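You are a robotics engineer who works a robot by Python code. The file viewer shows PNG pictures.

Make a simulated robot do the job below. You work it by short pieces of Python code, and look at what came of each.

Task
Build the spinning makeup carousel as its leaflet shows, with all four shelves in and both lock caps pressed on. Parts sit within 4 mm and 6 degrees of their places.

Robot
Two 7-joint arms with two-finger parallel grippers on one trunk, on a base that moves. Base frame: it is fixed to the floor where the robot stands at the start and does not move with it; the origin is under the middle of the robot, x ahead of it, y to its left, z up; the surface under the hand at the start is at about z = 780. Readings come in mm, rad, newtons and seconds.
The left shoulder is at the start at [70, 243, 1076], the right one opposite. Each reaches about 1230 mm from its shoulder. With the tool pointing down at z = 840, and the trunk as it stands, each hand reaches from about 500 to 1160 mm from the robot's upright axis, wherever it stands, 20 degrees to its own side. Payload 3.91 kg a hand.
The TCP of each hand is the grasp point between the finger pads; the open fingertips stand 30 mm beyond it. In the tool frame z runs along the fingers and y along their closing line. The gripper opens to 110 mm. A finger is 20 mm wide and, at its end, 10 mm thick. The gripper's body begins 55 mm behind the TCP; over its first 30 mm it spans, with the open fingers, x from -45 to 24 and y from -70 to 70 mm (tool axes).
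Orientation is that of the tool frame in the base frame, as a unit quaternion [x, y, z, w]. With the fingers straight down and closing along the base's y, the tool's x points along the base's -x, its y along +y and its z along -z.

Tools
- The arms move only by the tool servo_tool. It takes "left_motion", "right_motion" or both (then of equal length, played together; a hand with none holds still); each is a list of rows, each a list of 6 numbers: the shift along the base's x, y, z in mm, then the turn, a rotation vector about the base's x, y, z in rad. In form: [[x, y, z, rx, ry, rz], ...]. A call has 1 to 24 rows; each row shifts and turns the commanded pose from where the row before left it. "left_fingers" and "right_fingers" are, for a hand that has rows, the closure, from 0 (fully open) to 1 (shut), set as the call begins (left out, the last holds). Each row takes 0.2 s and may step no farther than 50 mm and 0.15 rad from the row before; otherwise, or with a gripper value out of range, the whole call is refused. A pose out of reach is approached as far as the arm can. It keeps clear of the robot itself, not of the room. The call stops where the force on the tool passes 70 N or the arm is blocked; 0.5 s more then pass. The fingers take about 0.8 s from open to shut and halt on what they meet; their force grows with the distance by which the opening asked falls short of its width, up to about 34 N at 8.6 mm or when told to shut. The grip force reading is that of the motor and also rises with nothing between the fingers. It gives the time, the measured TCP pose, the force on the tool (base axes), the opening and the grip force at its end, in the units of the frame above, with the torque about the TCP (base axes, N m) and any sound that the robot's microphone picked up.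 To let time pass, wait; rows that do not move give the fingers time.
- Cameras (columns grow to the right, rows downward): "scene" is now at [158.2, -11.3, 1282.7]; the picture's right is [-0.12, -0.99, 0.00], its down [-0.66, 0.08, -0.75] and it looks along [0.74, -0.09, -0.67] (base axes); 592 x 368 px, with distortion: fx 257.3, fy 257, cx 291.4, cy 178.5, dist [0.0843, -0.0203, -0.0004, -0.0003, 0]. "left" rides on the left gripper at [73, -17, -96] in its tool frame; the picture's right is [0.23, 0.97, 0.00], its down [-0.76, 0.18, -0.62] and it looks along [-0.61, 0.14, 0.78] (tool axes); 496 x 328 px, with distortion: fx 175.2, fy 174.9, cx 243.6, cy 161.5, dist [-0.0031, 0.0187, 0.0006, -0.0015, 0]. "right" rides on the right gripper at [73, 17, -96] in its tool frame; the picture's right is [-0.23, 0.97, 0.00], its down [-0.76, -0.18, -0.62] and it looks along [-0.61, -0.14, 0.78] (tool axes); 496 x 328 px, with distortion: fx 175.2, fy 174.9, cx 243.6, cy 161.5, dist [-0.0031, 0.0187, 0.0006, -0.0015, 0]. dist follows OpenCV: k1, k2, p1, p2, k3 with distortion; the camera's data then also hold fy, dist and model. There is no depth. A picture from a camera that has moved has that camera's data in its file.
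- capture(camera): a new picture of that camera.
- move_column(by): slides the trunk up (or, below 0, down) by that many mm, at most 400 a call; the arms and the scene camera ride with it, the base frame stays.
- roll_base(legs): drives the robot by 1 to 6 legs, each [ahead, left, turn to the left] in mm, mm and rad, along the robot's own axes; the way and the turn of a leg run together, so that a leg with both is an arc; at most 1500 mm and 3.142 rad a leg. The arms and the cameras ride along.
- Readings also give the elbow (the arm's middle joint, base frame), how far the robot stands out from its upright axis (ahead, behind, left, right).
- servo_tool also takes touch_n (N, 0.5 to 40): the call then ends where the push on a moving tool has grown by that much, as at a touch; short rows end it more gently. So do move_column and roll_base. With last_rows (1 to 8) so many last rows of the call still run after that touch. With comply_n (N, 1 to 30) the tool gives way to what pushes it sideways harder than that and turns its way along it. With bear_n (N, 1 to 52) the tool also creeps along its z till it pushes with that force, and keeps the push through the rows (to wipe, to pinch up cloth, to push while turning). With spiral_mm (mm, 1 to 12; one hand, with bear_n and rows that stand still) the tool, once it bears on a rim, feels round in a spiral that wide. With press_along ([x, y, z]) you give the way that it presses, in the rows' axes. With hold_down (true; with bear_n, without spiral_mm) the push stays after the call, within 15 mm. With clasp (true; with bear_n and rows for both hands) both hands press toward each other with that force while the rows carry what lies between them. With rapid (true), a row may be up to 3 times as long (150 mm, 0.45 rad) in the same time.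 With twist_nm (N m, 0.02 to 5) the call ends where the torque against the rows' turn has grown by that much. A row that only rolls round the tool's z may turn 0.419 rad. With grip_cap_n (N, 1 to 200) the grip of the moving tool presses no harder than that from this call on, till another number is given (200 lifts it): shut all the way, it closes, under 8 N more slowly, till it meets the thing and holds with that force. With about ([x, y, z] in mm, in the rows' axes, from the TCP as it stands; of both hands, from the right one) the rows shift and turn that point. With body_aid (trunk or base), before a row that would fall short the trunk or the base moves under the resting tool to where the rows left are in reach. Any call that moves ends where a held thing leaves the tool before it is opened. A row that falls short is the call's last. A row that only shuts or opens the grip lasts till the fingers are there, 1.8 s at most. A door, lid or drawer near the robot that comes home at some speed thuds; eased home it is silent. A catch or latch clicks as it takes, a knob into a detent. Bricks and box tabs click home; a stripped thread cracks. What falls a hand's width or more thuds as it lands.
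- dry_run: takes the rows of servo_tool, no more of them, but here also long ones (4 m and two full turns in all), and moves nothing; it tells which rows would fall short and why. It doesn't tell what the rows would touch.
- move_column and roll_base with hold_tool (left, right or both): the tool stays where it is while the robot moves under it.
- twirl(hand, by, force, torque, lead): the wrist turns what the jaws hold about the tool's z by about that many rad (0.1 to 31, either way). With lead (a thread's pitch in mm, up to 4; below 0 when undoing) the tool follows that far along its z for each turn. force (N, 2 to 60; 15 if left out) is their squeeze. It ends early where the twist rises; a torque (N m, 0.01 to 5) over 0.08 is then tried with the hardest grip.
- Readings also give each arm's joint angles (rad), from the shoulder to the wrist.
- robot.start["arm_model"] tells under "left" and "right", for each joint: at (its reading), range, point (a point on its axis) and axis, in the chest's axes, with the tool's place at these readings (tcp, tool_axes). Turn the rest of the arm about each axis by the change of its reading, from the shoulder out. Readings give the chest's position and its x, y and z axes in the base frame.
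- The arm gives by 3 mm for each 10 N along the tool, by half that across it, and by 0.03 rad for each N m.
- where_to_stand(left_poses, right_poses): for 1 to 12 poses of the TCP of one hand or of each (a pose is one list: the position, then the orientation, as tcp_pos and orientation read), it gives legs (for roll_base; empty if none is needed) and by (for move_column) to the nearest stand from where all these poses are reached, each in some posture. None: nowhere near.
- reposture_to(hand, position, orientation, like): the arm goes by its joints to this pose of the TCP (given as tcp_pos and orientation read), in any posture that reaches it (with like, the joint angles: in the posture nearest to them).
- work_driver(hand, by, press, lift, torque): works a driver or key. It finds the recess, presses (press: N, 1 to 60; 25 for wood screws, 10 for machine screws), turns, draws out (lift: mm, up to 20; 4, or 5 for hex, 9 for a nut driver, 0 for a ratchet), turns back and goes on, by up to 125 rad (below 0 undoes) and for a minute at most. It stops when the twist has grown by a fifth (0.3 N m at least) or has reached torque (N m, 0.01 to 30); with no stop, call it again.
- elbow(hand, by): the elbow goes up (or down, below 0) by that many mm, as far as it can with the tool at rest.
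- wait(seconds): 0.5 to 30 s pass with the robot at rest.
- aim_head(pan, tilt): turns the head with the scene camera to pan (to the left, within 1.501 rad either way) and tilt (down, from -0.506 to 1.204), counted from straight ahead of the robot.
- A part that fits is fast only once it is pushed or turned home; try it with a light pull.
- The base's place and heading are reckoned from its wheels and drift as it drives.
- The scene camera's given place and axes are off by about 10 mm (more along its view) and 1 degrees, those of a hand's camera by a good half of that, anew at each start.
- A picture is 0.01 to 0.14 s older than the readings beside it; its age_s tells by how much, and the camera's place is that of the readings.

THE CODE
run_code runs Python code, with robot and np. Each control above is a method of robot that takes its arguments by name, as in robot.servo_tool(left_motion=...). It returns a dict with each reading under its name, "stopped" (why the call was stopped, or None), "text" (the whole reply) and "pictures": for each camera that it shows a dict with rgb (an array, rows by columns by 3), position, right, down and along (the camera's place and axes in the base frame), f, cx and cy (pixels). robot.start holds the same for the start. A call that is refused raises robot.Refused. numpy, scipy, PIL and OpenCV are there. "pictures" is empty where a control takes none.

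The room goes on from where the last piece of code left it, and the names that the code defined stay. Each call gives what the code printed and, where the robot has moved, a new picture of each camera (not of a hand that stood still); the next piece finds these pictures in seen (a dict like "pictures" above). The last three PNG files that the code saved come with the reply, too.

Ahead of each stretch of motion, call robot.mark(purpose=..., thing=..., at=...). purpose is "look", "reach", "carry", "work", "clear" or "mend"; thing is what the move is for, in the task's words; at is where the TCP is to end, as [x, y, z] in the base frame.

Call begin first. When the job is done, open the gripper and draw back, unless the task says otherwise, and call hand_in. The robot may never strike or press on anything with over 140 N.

Request:
begin()

```text
The code runs in /workdir/runs/start0.
t: 0.0
left_tcp_pos: [744.9, 250.9, 1095.8]
left_orientation: [0.0, 1.0, -0.001, -0.001]
left_force: [-0.2, -1.0, 0.9]
left_moment: [0.0, -0.02, 0.06]
left_gripper_width: 109.9
left_grip_force: 0.0
left_joint angles: [1.524, 0.815, -1.082, 1.824, 1.649, -2.014, 1.016]
left_elbow: [464.9, 611.6, 1075.9]
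right_tcp_pos: [828.1, -319.8, 1059.4]
right_orientation: [0.0, 1.0, 0.0, -0.001]
right_force: [-0.8, -0.2, -0.2]
right_moment: [-0.01, -0.02, 0.01]
right_gripper_width: 110.2
right_grip_force: 0.0
right_joint angles: [1.45, 0.806, -1.045, 1.621, -1.646, 2.005, -2.367]
right_elbow: [470.6, -611.5, 1047.6]
trunk travel left (down, up): [-521.0, 419.0]
robot x, y, heading: [-1.1, -1.6, -0.0]
stands out: [895.0, 270.0, 710.0, 709.0]
chest position: [11.2, 0.1, 1075.0]
chest axes: [[0.9999, 0.0, -0.0103], [0.0, 1.0, 0.0002], [0.0103, -0.0002, 0.9999]]
head pan, tilt: [-0.117, 0.717]
at 0 s; pictures: scene, right, left
```

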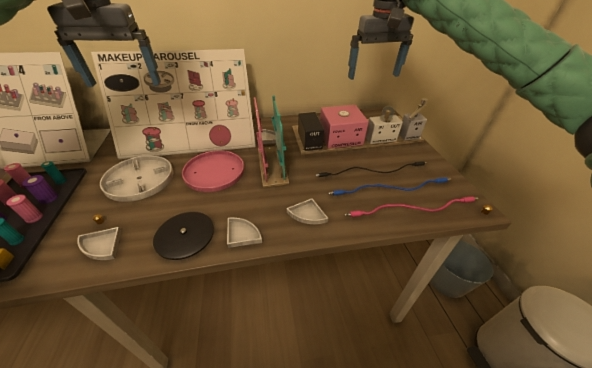

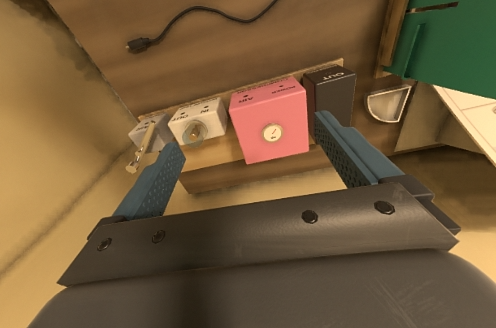

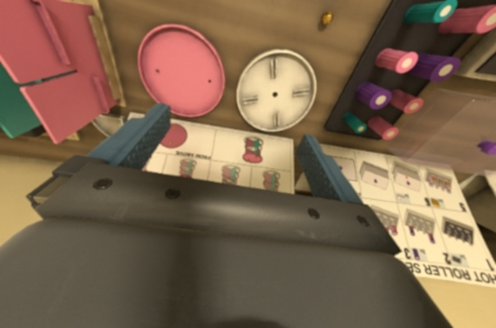

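```python
import cv2, numpy as np
from PIL import Image
print(robot.start.keys())
P=robot.start['pictures']
for k,v in P.items(): print(k,{a:b for a,b in v.items() if a!='rgb'})
def crop(img,box,s,name):
    x0,y0,x1,y1=box
    c=img[y0:y1,x0:x1]
    c=cv2.resize(np.ascontiguousarray(c),None,fx=s,fy=s,interpolation=cv2.INTER_CUBIC)
    Image.fromarray(c).save(name)
im=P['scene']['rgb']
crop(im,(85,40,265,165),7,'a.png')
crop(im,(60,80,350,280),4,'b.png')
print(robot.start['arm_model'])
```

```text
dict_keys(['stopped', 'text', 't', 'left_tcp_pos', 'left_orientation', 'left_force', 'left_moment', 'left_gripper_width', 'left_grip_force', 'left_joint angles', 'left_elbow', 'right_tcp_pos', 'right_orientation', 'right_force', 'right_moment', 'right_gripper_width', 'right_grip_force', 'right_joint angles', 'right_elbow', 'trunk travel left (down, up)', 'robot x, y, heading', 'stands out', 'chest position', 'chest axes', 'head pan, tilt', 'pictures', 'arm_model'])
scene {'position': array([ 158.2,  -11.3, 1282.7]), 'right': array([-0.116 , -0.9932,  0.001 ]), 'down': array([-0.6607,  0.0764, -0.7468]), 'along': array([ 0.7416, -0.0873, -0.6651]), 'f': 257.3, 'cx': 291.4, 'cy': 178.5, 'fy': 257.0, 'dist': array([ 0.0843, -0.0203, -0.0004, -0.0003,  0.    ]), 'model': 'radial', 'age_s': 0.041}
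right {'position': array([ 756. , -303.3, 1153.9]), 'right': array([ 2.266e-01,  9.740e-01, -1.000e-04]), 'down': array([ 0.7632, -0.1775,  0.6213]), 'along': array([ 0.6051, -0.1409, -0.7836]), 'f': 175.2, 'cx': 243.6, 'cy': 161.5, 'fy': 174.9, 'dist': array([-0.0031,  0.0187,  0.0006, -0.0015,  0.    ]), 'model': 'radial', 'age_s': 0.034}
left {'position': array([ 671.6,  233.3, 1191.7]), 'right': array([-0.2287,  0.9735,  0.0017]), 'down': array([0.7619, 0.1779, 0.6228]), 'along': array([ 0.606 ,  0.1437, -0.7824]), 'f': 175.2, 'cx': 243.6, 'cy': 161.5, 'fy': 174.9, 'dist': array([-0.0031,  0.0187,  0.0006, -0.0015,  0.    ]), 'model': 'radial', 'age_s': 0.043}
{'left': {'at': [1.5235, 0.81559, -1.08263, 1.82369, 1.64846, -2.01324, 1.01596], 'range': [[-1.15192, 2.96706], [-0.40143, 2.56563], [-2.56563, 2.56563], [0.03491, 2.51327], [-2.86234, 2.86234], [-2.00713, 2.00713], [-3.00197, 3.00197]], 'point': [[58.9, 156.1, 1.3], [58.9, 242.7, 1.3], [170.0, 360.9, -2.8], [453.8, 614.0, 4.0], [559.3, 511.9, 77.1], [718.1, 251.1, 225.5], [719.1, 251.1, 170.5]], 'axis': [[0.0, -1.0, 0.0002], [0.037, 0.0002, 0.9993], [-0.685, -0.7281, 0.0255], [0.3085, -0.3216, -0.8952], [-0.4677, 0.7682, -0.4372], [-0.8498, -0.5269, -0.0168], [-0.0195, -0.0003, 0.9998]], 'slides': [False, False, False, False, False, False, False], 'tcp': [721.8, 251.2, 35.5], 'tool_axes': [[-0.9998, -0.0002, -0.0195], [-0.0002, 1.0, 0.0003], [0.0195, 0.0003, -0.9998]]}, 'right': {'at': [1.45002, 0.80652, -1.0451, 1.62211, -1.64654, 2.00521, -2.36684], 'range': [[-1.15192, 2.96706], [-0.40143, 2.56563], [-2.56563, 2.56563], [0.03491, 2.51327], [-2.86234, 2.86234], [-2.00713, 2.00713], [-3.00197, 3.00197]], 'point': [[58.9, -155.6, 1.4], [58.9, -242.3, 1.4], [170.5, -359.4, -10.9], [456.0, -610.4, -23.8], [585.0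, -534.6, 43.4], [802.1, -319.1, 190.4], [803.2, -319.1, 135.4]], 'axis': [[0.0, -1.0, 0.0002], [-0.1102, -0.0002, -0.9939], [0.6878, -0.7219, -0.0761], [-0.2647, -0.3471, 0.8997], [0.6397, 0.6349, 0.4331], [-0.6995, 0.7145, -0.0143], [0.0197, -0.0008, -0.9998]], 'slides': [False, False, False, False, False, False, False], 'tcp': [805.9, -319.3, 0.5], 'tool_axes': [[-0.9998, -0.0002, -0.0197], [-0.0001, 1.0, -0.0008], [0.0197, -0.0008, -0.9998]]}}
at 0 s; pictures: a.png, b.png
```

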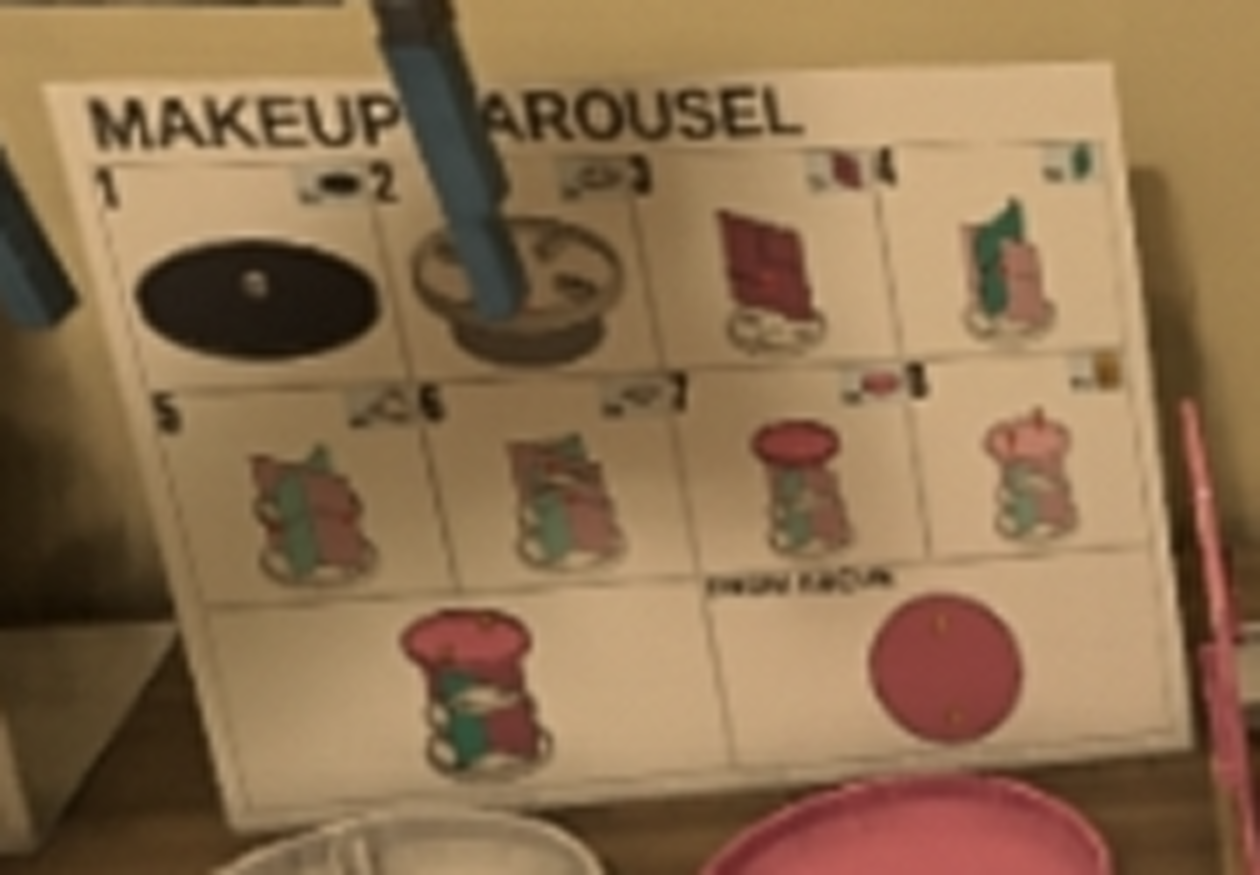

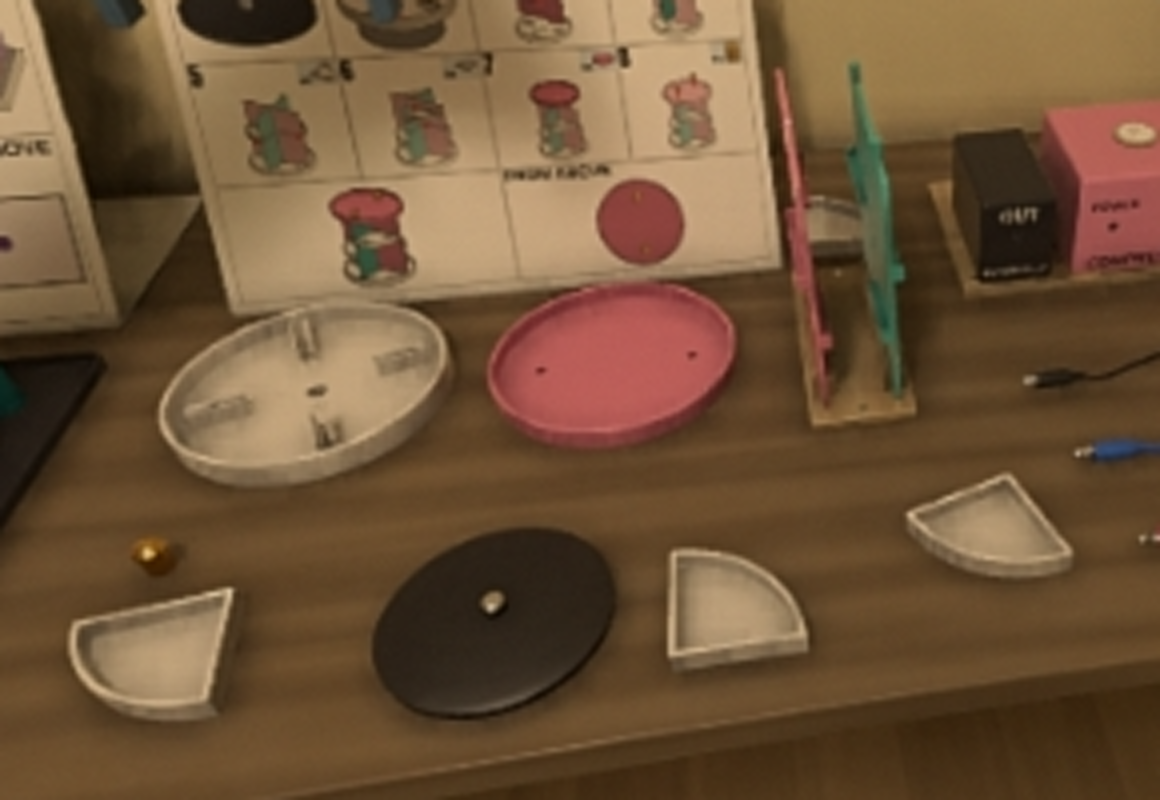

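```python
crop(P['left']['rgb'],(0,0,420,220),3.5,'a.png')
crop(P['right']['rgb'],(296,0,496,160),6,'b.png')
crop(im,(240,85,310,195),10,'c.png')
def Kof(c): return np.array([[c['f'],0,c['cx']],[0,c['fy'],c['cy']],[0,0,1.]])
def Rof(c): return np.array([c['right'],c['down'],c['along']])
def ray(c,uv):
    uv=np.array(uv,float).reshape(-1,1,2)
    n=cv2.undistortPointsIter(uv,Kof(c),np.array(c['dist'],float),None,None,(3,100,1e-9)).reshape(-1,2)
    d=np.c_[n,np.ones(len(n))]@Rof(c)
    return d/np.linalg.norm(d,axis=1)[:,None]
def onz(c,uv,z):
    d=ray(c,uv);p=np.array(c['position'])
    return (p+d*((z-p[2])/d[:,2])[:,None]).squeeze()
def proj(c,X):
    X=np.array(X,float).reshape(-1,3)
    Xc=(X-np.array(c['position']))@Rof(c).T
    return cv2.projectPoints(Xc,np.zeros(3),np.zeros(3),Kof(c),np.array(c['dist'],float))[0].reshape(-1,2)
def tri(*obs):
    A=np.zeros((3,3));b=np.zeros(3)
    for c,uv in obs:
        d=ray(c,uv)[0];M=np.eye(3)-np.outer(d,d);A+=M;b+=M@np.array(c['position'])
    X=np.linalg.solve(A,b)
    return X,[np.round(proj(c,X)[0]-uv,1) for c,uv in obs]
np.set_printoptions(precision=2,suppress=True,linewidth=150)
S0=P['scene'];L0=P['left'];R0=P['right']
for n,uv,z in [('pin',(183,230),800),('base',(183.5,235.5),790),('tray',(139,177.5),785),('toph1',(195,172.3),785),('toph2',(233,168.5),785),('cap1',(98,218.5),790),('cap2',(487,209),790),('sh1',(100,243),790),('sh2',(242,233),790),('sh3',(308,212),790),('sh4',(268,136),790),('rack',(263,186),785),('rack2',(288.5,183),785)]:
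    print(n,onz(S0,uv,z))
print(tri((S0,(139,177.5)),(L0,(275,94))))
print(tri((S0,(195,172.3)),(L0,(210,81))))
print(tri((S0,(233,168.5)),(L0,(158,71))))
```

```text
pin [549.83 190.14 800.  ]
base [542.03 190.13 790.  ]
tray [767.03 353.26 785.  ]
toph1 [773.15 202.88 785.  ]
toph2 [778.66  93.6  785.  ]
cap1 [618.39 395.22 790.  ]
cap2 [ 540.12 -540.29  790.  ]
sh1 [545.57 361.64 790.  ]
sh2 [532.24  59.5  790.  ]
sh3 [ 577.15 -102.66  790.  ]
sh4 [940.77 -20.26 790.  ]
rack [690.78   6.4  785.  ]
rack2 [694.91 -66.17 785.  ]
(array([774.97, 344.27, 781.73]), [array([ 4.8, -1.2]), array([ 5.2, -1.1])])
(array([779.51, 194.89, 786.14]), [array([ 3.1, -1.9]), array([ 4.4, -1.7])])
(array([785.09,  87.22, 787.01]), [array([ 2.2, -2. ]), array([ 4. , -1.7])])
at 0 s; pictures: a.png, b.png, c.png
```

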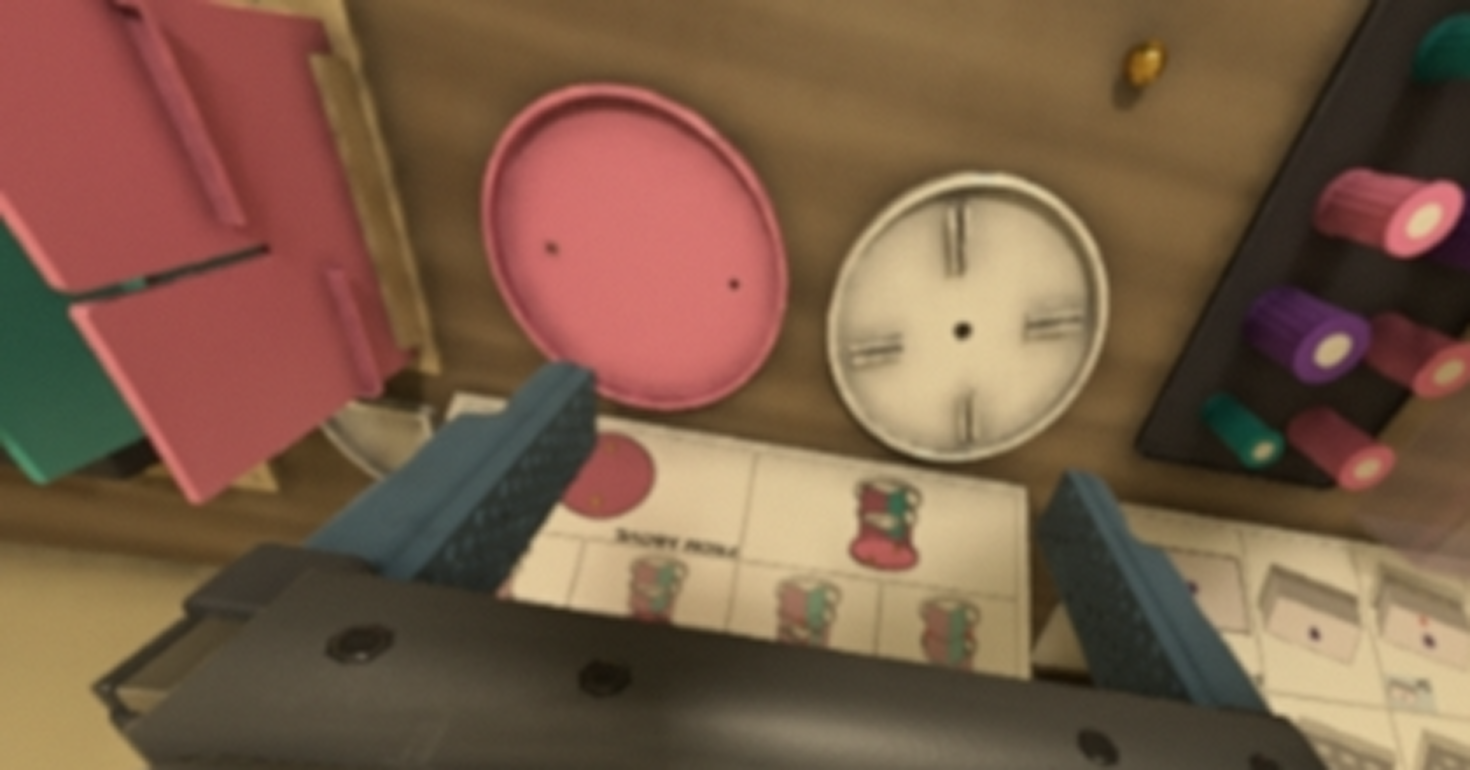

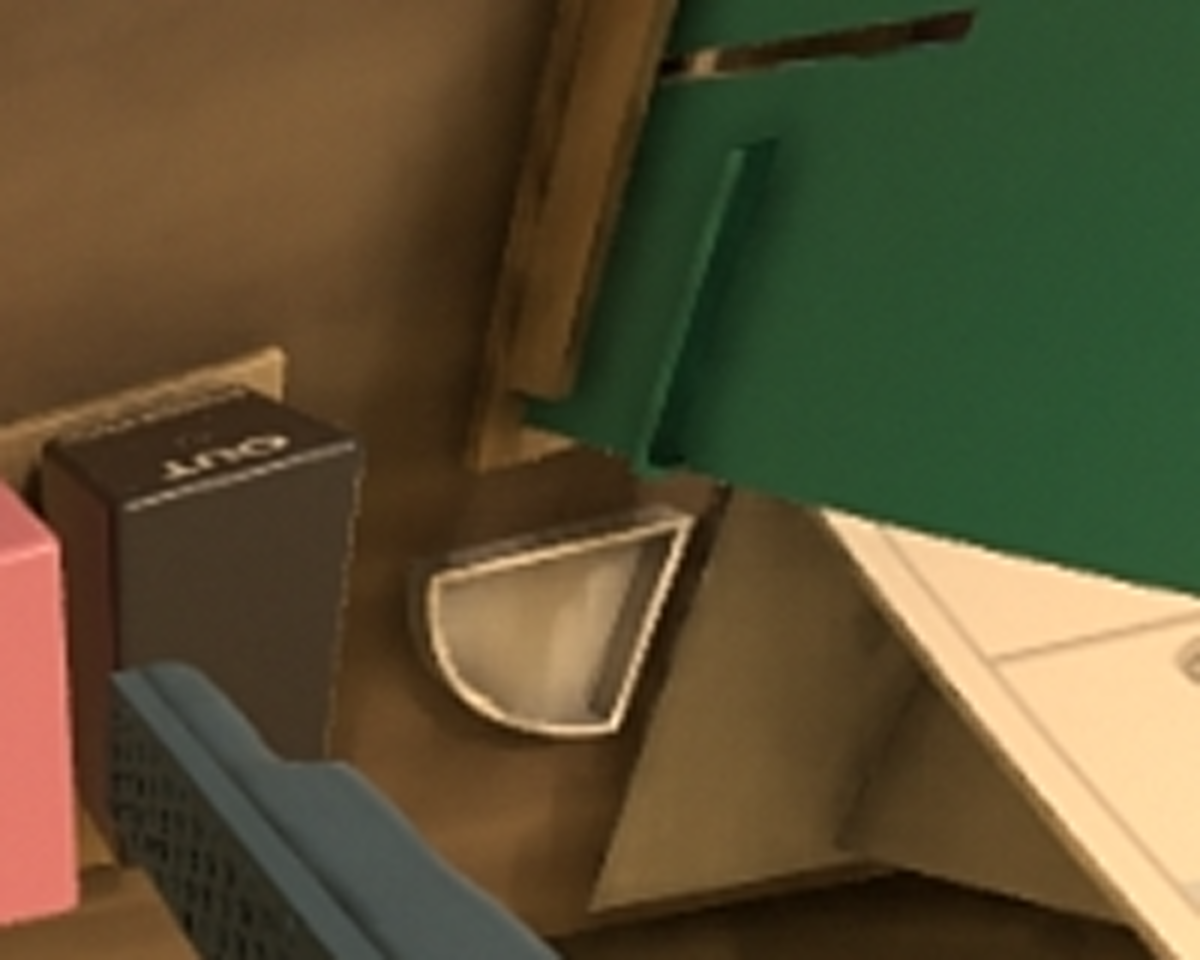

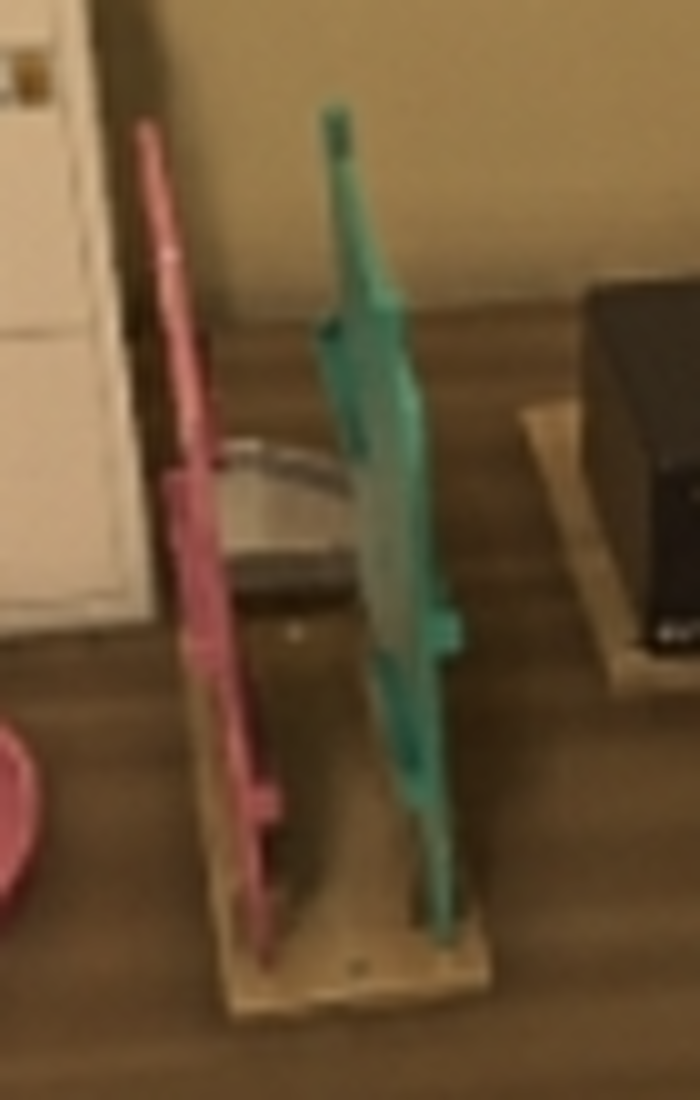

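```python
a=robot.capture(camera='scene');print(a['text'])
b=robot.capture(camera='scene')
A=a['pictures']['scene']['rgb'].astype(float);B=b['pictures']['scene']['rgb'].astype(float)
print(np.abs(A-B).mean(),np.abs(A-im).mean())
print({k:v for k,v in a['pictures']['scene'].items() if k!='rgb'})
# pink panel far top corner
print(tri((S0,(240+14.8,85+12.2)),(L0,(198/3.5,500/3.5))))
print(tri((S0,(240+17.0,85+25.5)),(L0,(75/3.5,310/3.5))))
print(tri((S0,(98,218.5)),(L0,(1145/3.5,62/3.5))))
import inspect
print([m for m in dir(robot) if not m.startswith('_')])
```

```text
taken
0.8009969888366627 0.8010046391500196
{'position': array([ 158.2,  -11.3, 1282.7]), 'right': array([-0.12, -0.99,  0.  ]), 'down': array([-0.66,  0.08, -0.75]), 'along': array([ 0.74, -0.09, -0.67]), 'f': 257.3, 'cx': 291.4, 'cy': 178.5, 'fy': 257.0, 'dist': array([ 0.08, -0.02, -0.  , -0.  ,  0.  ]), 'model': 'radial', 'age_s': 0.041}
(array([865.49,   7.63, 970.82]), [array([ 0.6, -1.5]), array([ 3.4, -2. ])])
(array([791.81,   2.42, 968.68]), [array([ 0.9, -2. ]), array([ 6. , -2.3])])
(array([627.77, 390.49, 780.76]), [array([ 5.9, -0.7]), array([ 6.8, -1.7])])
['Refused', 'start']
at 0 s; pictures: none, as the robot has not moved
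```

```python
def avg(cam,n=8):
    acc=0
    for i in range(n):
        c=robot.capture(camera=cam)['pictures'][cam]; acc=acc+c['rgb'].astype(np.float32)
    c=dict(c);c['f32']=acc/n;c['rgb']=np.clip(acc/n+.5,0,255).astype(np.uint8);return c
def show(c,box,s,name,gain=1.0,sharp=0.0,pts=None,lines=None,grid=0,gamma=1.0):
    img=c['f32'] if 'f32' in c else c['rgb'].astype(np.float32)
    if box is None: box=(0,0,img.shape[1],img.shape[0])
    if sharp: img=img+sharp*(img-cv2.GaussianBlur(img,(0,0),1.0))
    x0,y0,x1,y1=[int(v) for v in box]
    x0=max(x0,0);y0=max(y0,0)
    o=cv2.resize(np.ascontiguousarray(img[y0:y1,x0:x1]),None,fx=s,fy=s,interpolation=cv2.INTER_CUBIC)
    o=(255*np.clip(o*gain/255,0,1)**gamma).astype(np.uint8)
    T=lambda p:((np.array(p,float).reshape(-1,2)-[x0,y0]+.5)*s-.5)
    if grid:
        for x in range((x0//grid+1)*grid,x1,grid):
            u=int(T((x,0))[0,0]);cv2.line(o,(u,0),(u,8),(255,255,0),1);cv2.putText(o,str(x),(u-12,20),0,.4,(255,255,0),1)
            for y in range((y0//grid+1)*grid,y1,grid):
                cv2.circle(o,tuple(np.round(T((x,y))[0]).astype(int)),1,(255,255,0),-1)
        for y in range((y0//grid+1)*grid,y1,grid):
            v=int(T((0,y))[0,1]);cv2.line(o,(0,v),(8,v),(255,255,0),1);cv2.putText(o,str(y),(10,v+4),0,.4,(255,255,0),1)
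    if lines is not None:
        for L in lines:
            L=np.array(L,float)
            Xc=(L-c['position'])@Rof(c).T
            if (Xc[:,2]<5).any() or (np.abs(Xc[:,:2]/Xc[:,2:])>2.2).any(): continue
            cv2.polylines(o,[np.round(T(proj(c,L))*16).astype(np.int32)],False,(0,255,255),1,cv2.LINE_AA,4)
    if pts is not None:
        for p in T(pts): cv2.drawMarker(o,tuple(np.round(p).astype(int)),(0,255,0),cv2.MARKER_CROSS,9,1)
    Image.fromarray(o).save(name)
S0=avg('scene',12);L0=avg('left');R0=avg('right')
show(S0,(340,0,450,90),10,'a.png',gain=1.5,sharp=1,gamma=.7)
show(S0,(40,0,170,95),10,'b.png',gain=1.5,sharp=1,gamma=.7)
show(S0,(95,55,260,160),9,'c.png',gain=1.2,sharp=1.5)
```

```text
at 0 s; pictures: a.png, b.png, c.png
```

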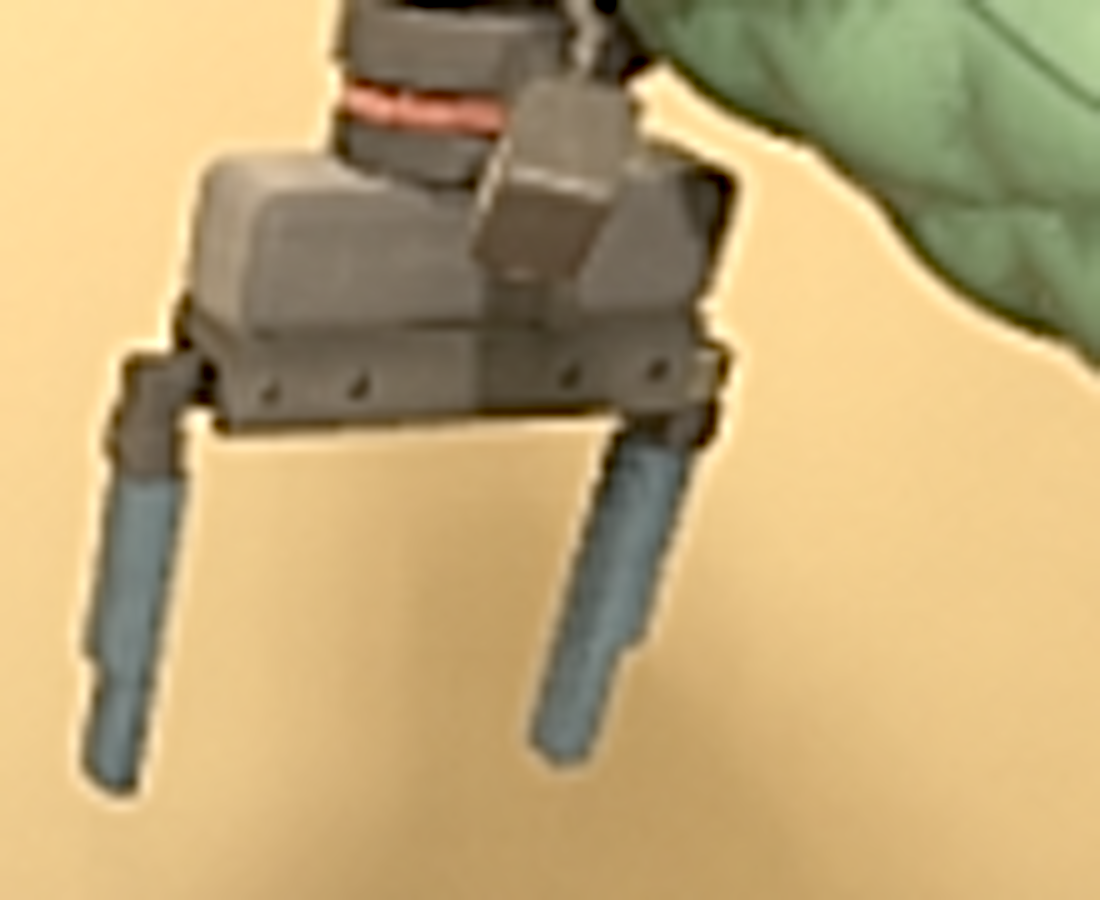

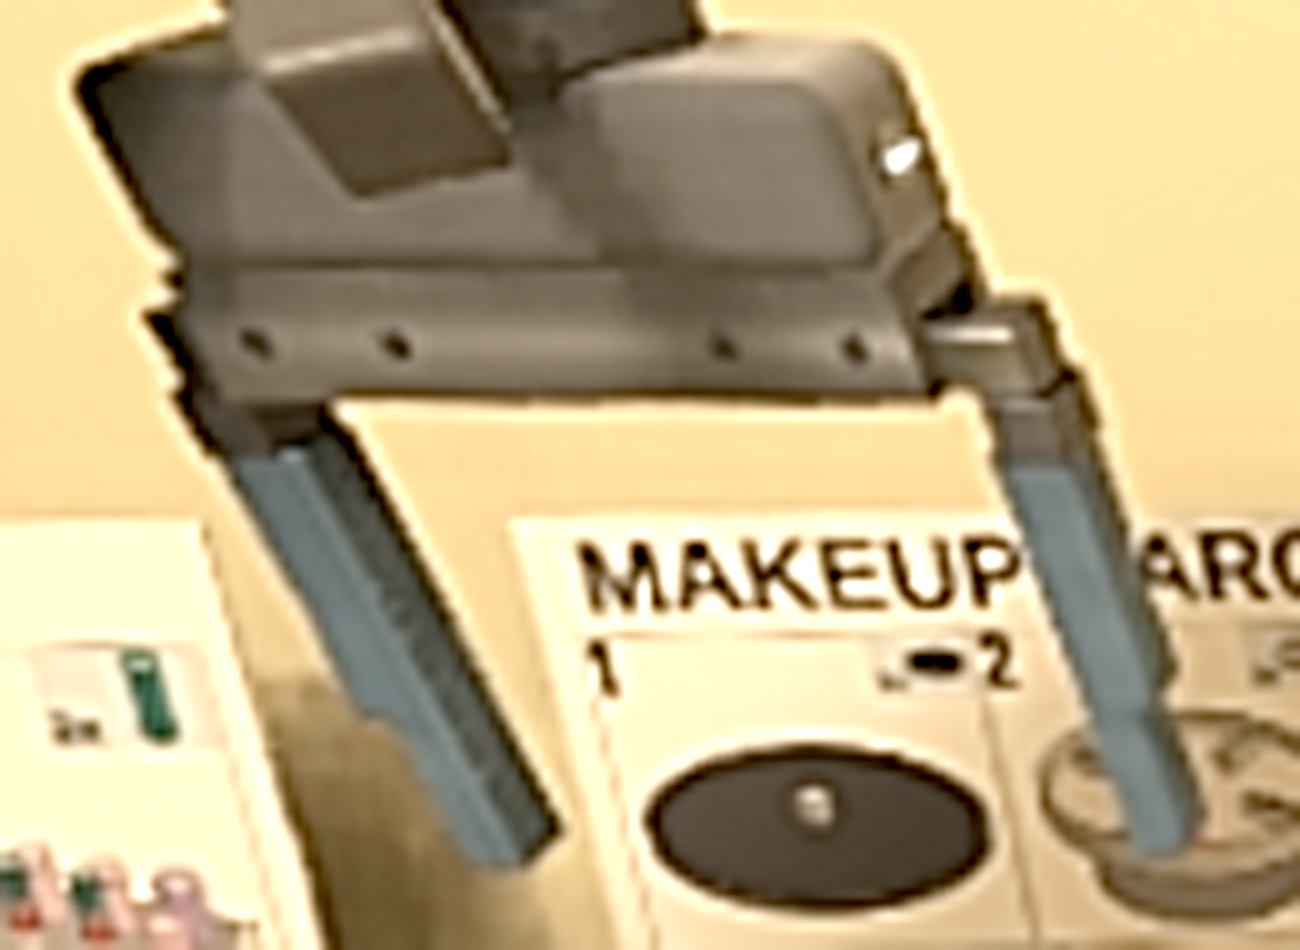

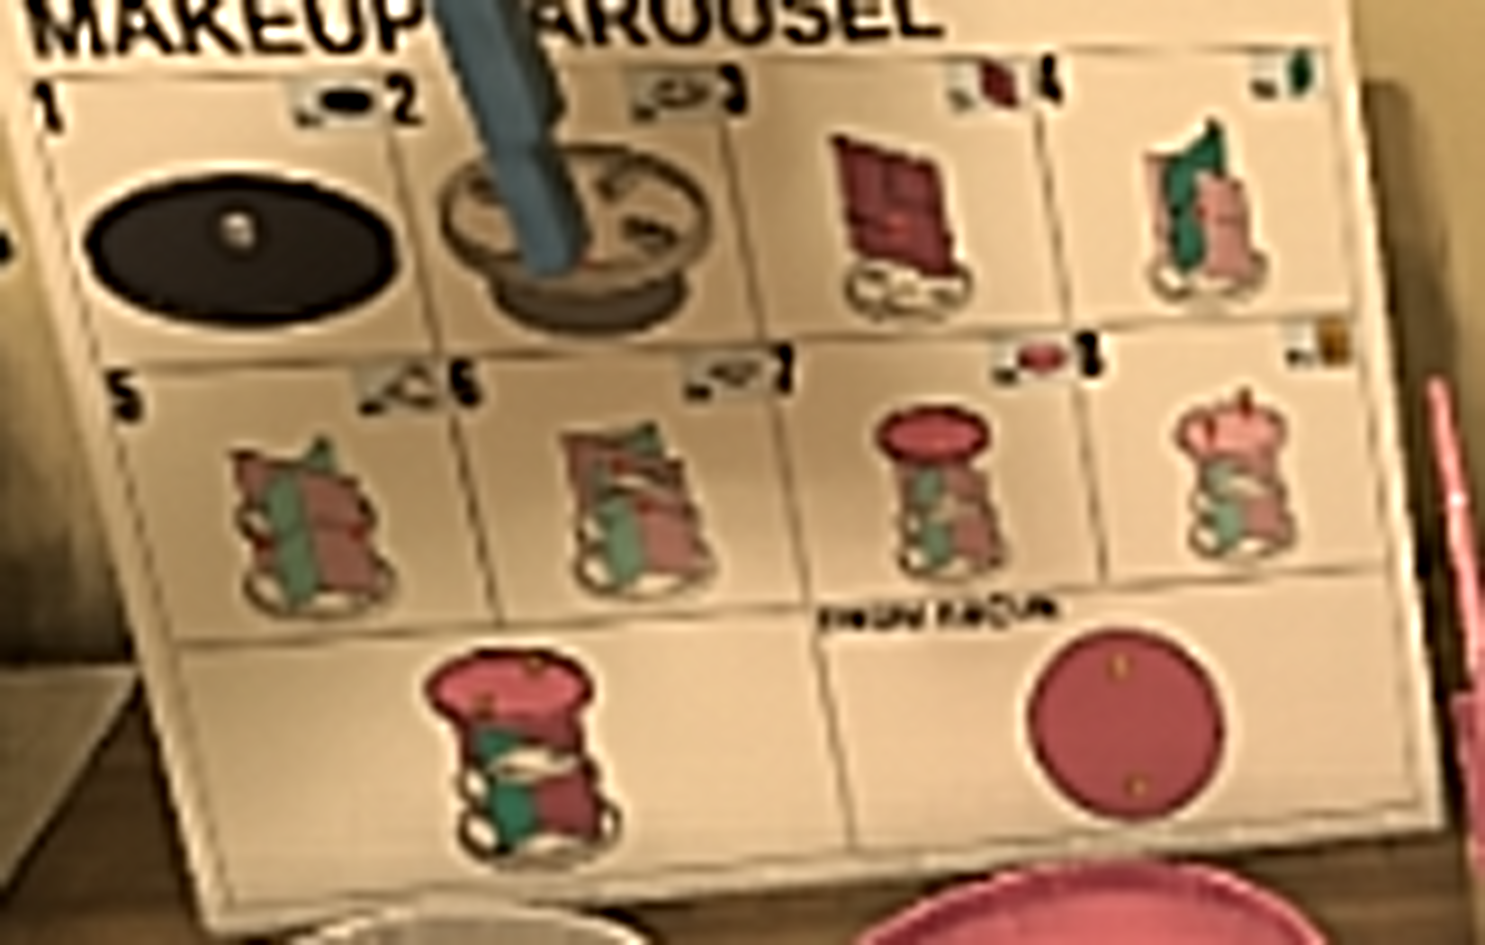

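```python
from scipy.spatial.transform import Rotation as Rot, Slerp
from scipy.optimize import least_squares
ST=robot.start
def pose(h,st=None):
    st=st or ST
    return np.array(st[h+'_tcp_pos'],float),Rot.from_quat(st[h+'_orientation']).as_matrix()
def boxl(lo,hi):
    L=[]
    for a in range(3):
        b,c=(a+1)%3,(a+2)%3
        for u in (lo[b],hi[b]):
            for v in (lo[c],hi[c]):
                p=np.zeros((6,3));p[:,a]=np.linspace(lo[a],hi[a],6);p[:,b]=u;p[:,c]=v;L.append(p)
    return L
def gripl(h,st=None,body=True):
    st=st or ST
    p,R=pose(h,st);w=st[h+'_gripper_width']/2
    L=boxl([-10,w,-45],[10,w+10,30])+boxl([-10,-w-10,-45],[10,-w,30])
    if body: L+=boxl([-45,-58,-110],[24,58,-55])
    return [l@R.T+p for l in L]
show(L0,(20,80,420,280),4,'a.png',gain=1.3,sharp=1,gamma=.8,lines=gripl('left'),grid=20)
show(R0,(50,90,470,300),4,'b.png',gain=1.3,gamma=.8,lines=gripl('right'),grid=20)
show(S0,(40,0,440,100),4,'c.png',gain=1.3,gamma=.8,lines=gripl('right')+gripl('left'),grid=20)
print(ST['left_orientation'],ST['left_tcp_pos'],repr(L0['right'].tolist()))
print(a.keys())
```

```text
[0.0, 1.0, -0.001, -0.001] [744.9, 250.9, 1095.8] [-0.2287, 0.9735, 0.0017]
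dict_keys(['stopped', 'text', 'taken', 'pictures'])
at 0 s; pictures: a.png, b.png, c.png
```

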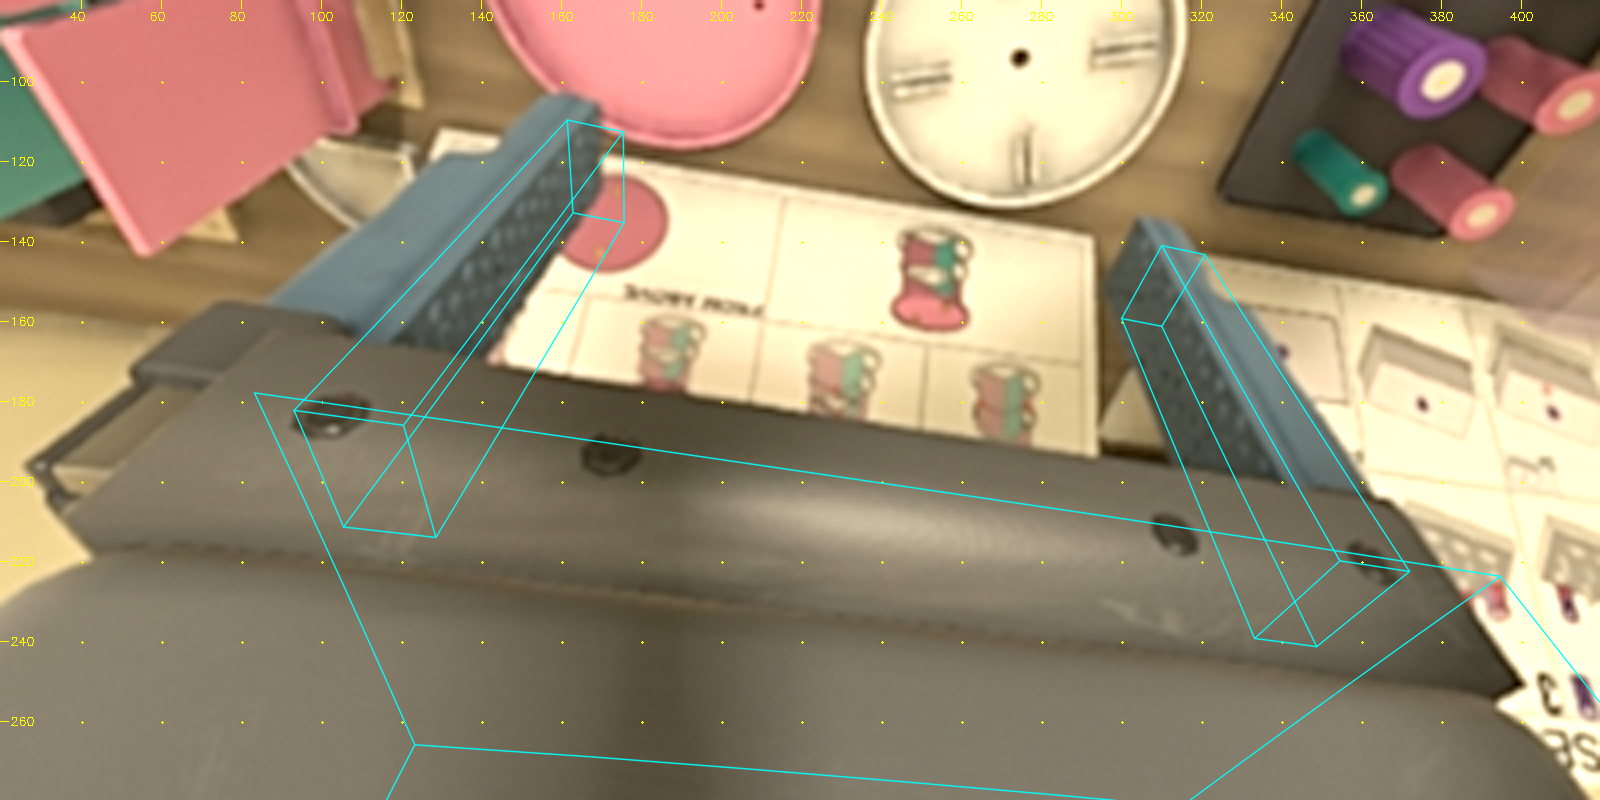

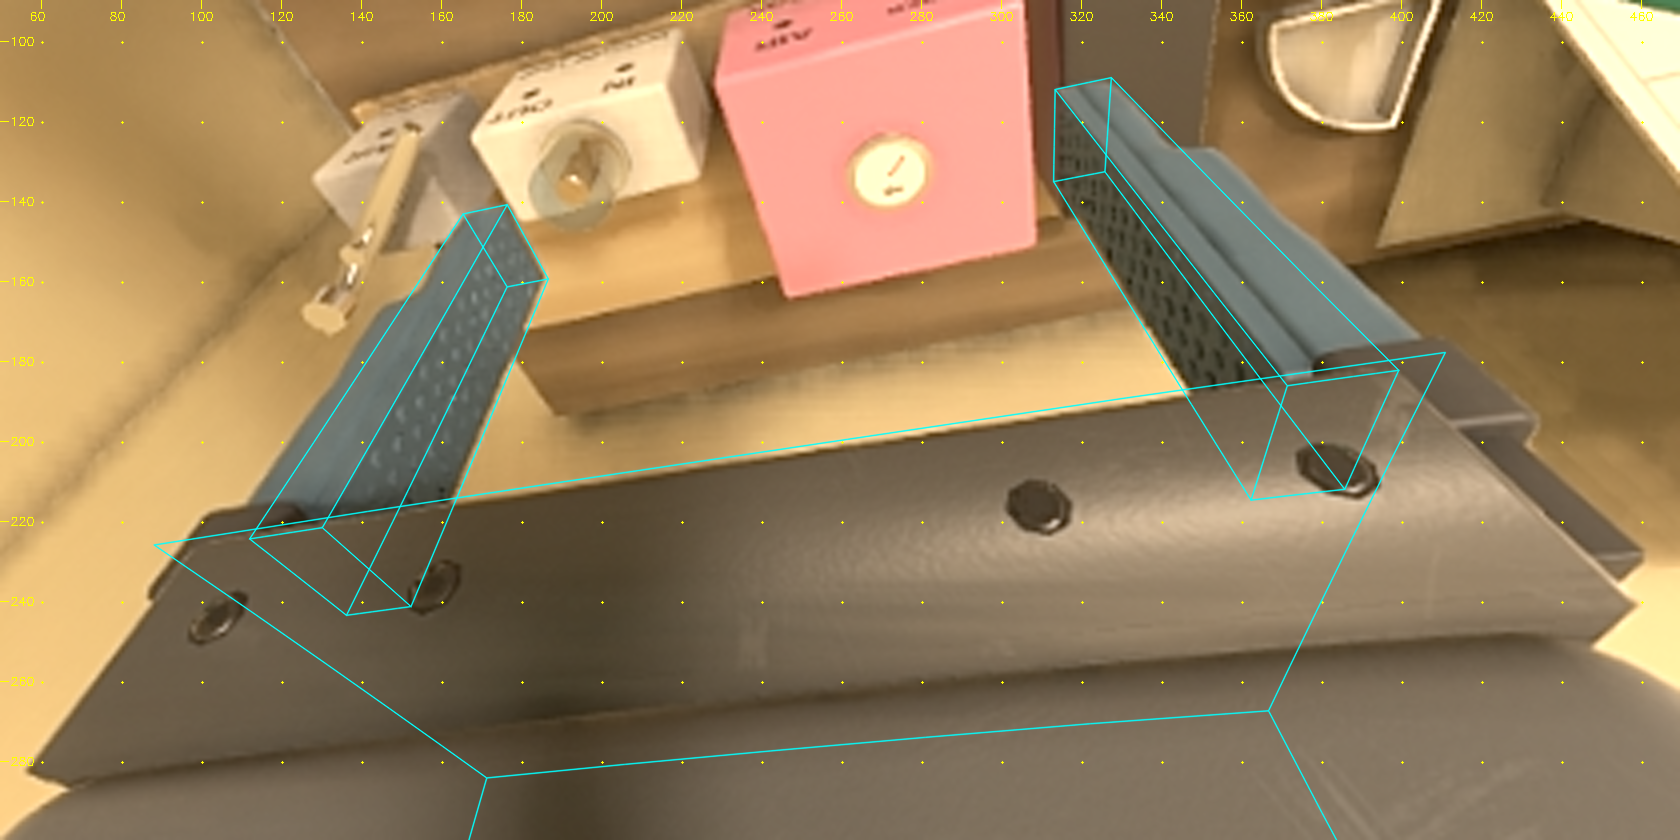

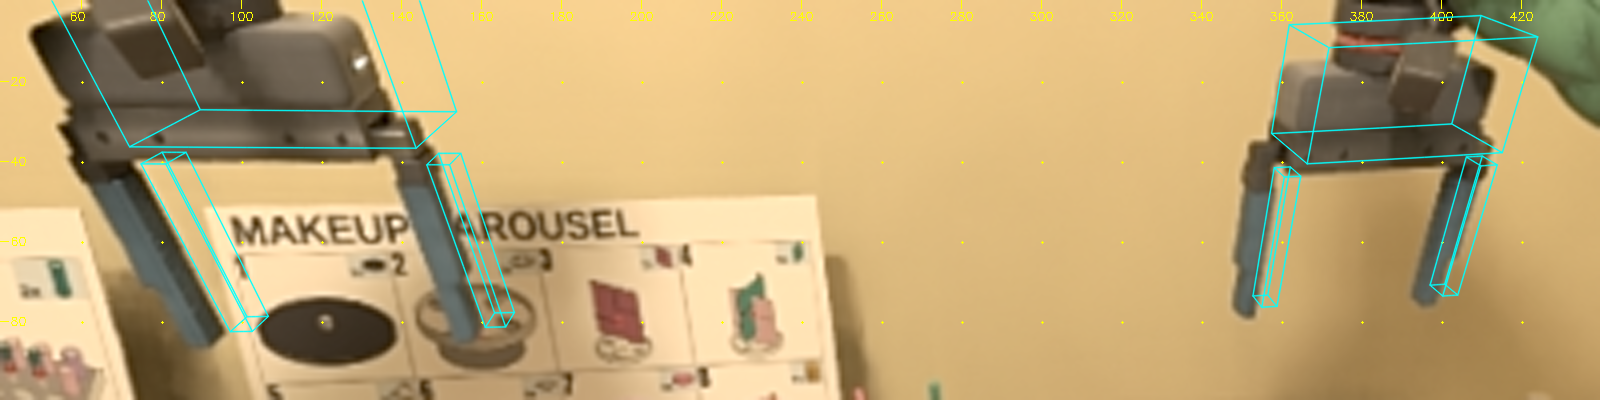

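```python
show(S0,(70,110,300,230),7,'a.png',gain=1.3,sharp=1,grid=10)
show(L0,(0,0,230,160),7,'b.png',gain=1.1,sharp=1.5,grid=10)
show(L0,(220,0,440,170),7,'c.png',gain=1.0,sharp=1.5,grid=10)
```

```text
at 0 s; pictures: a.png, b.png, c.png
```

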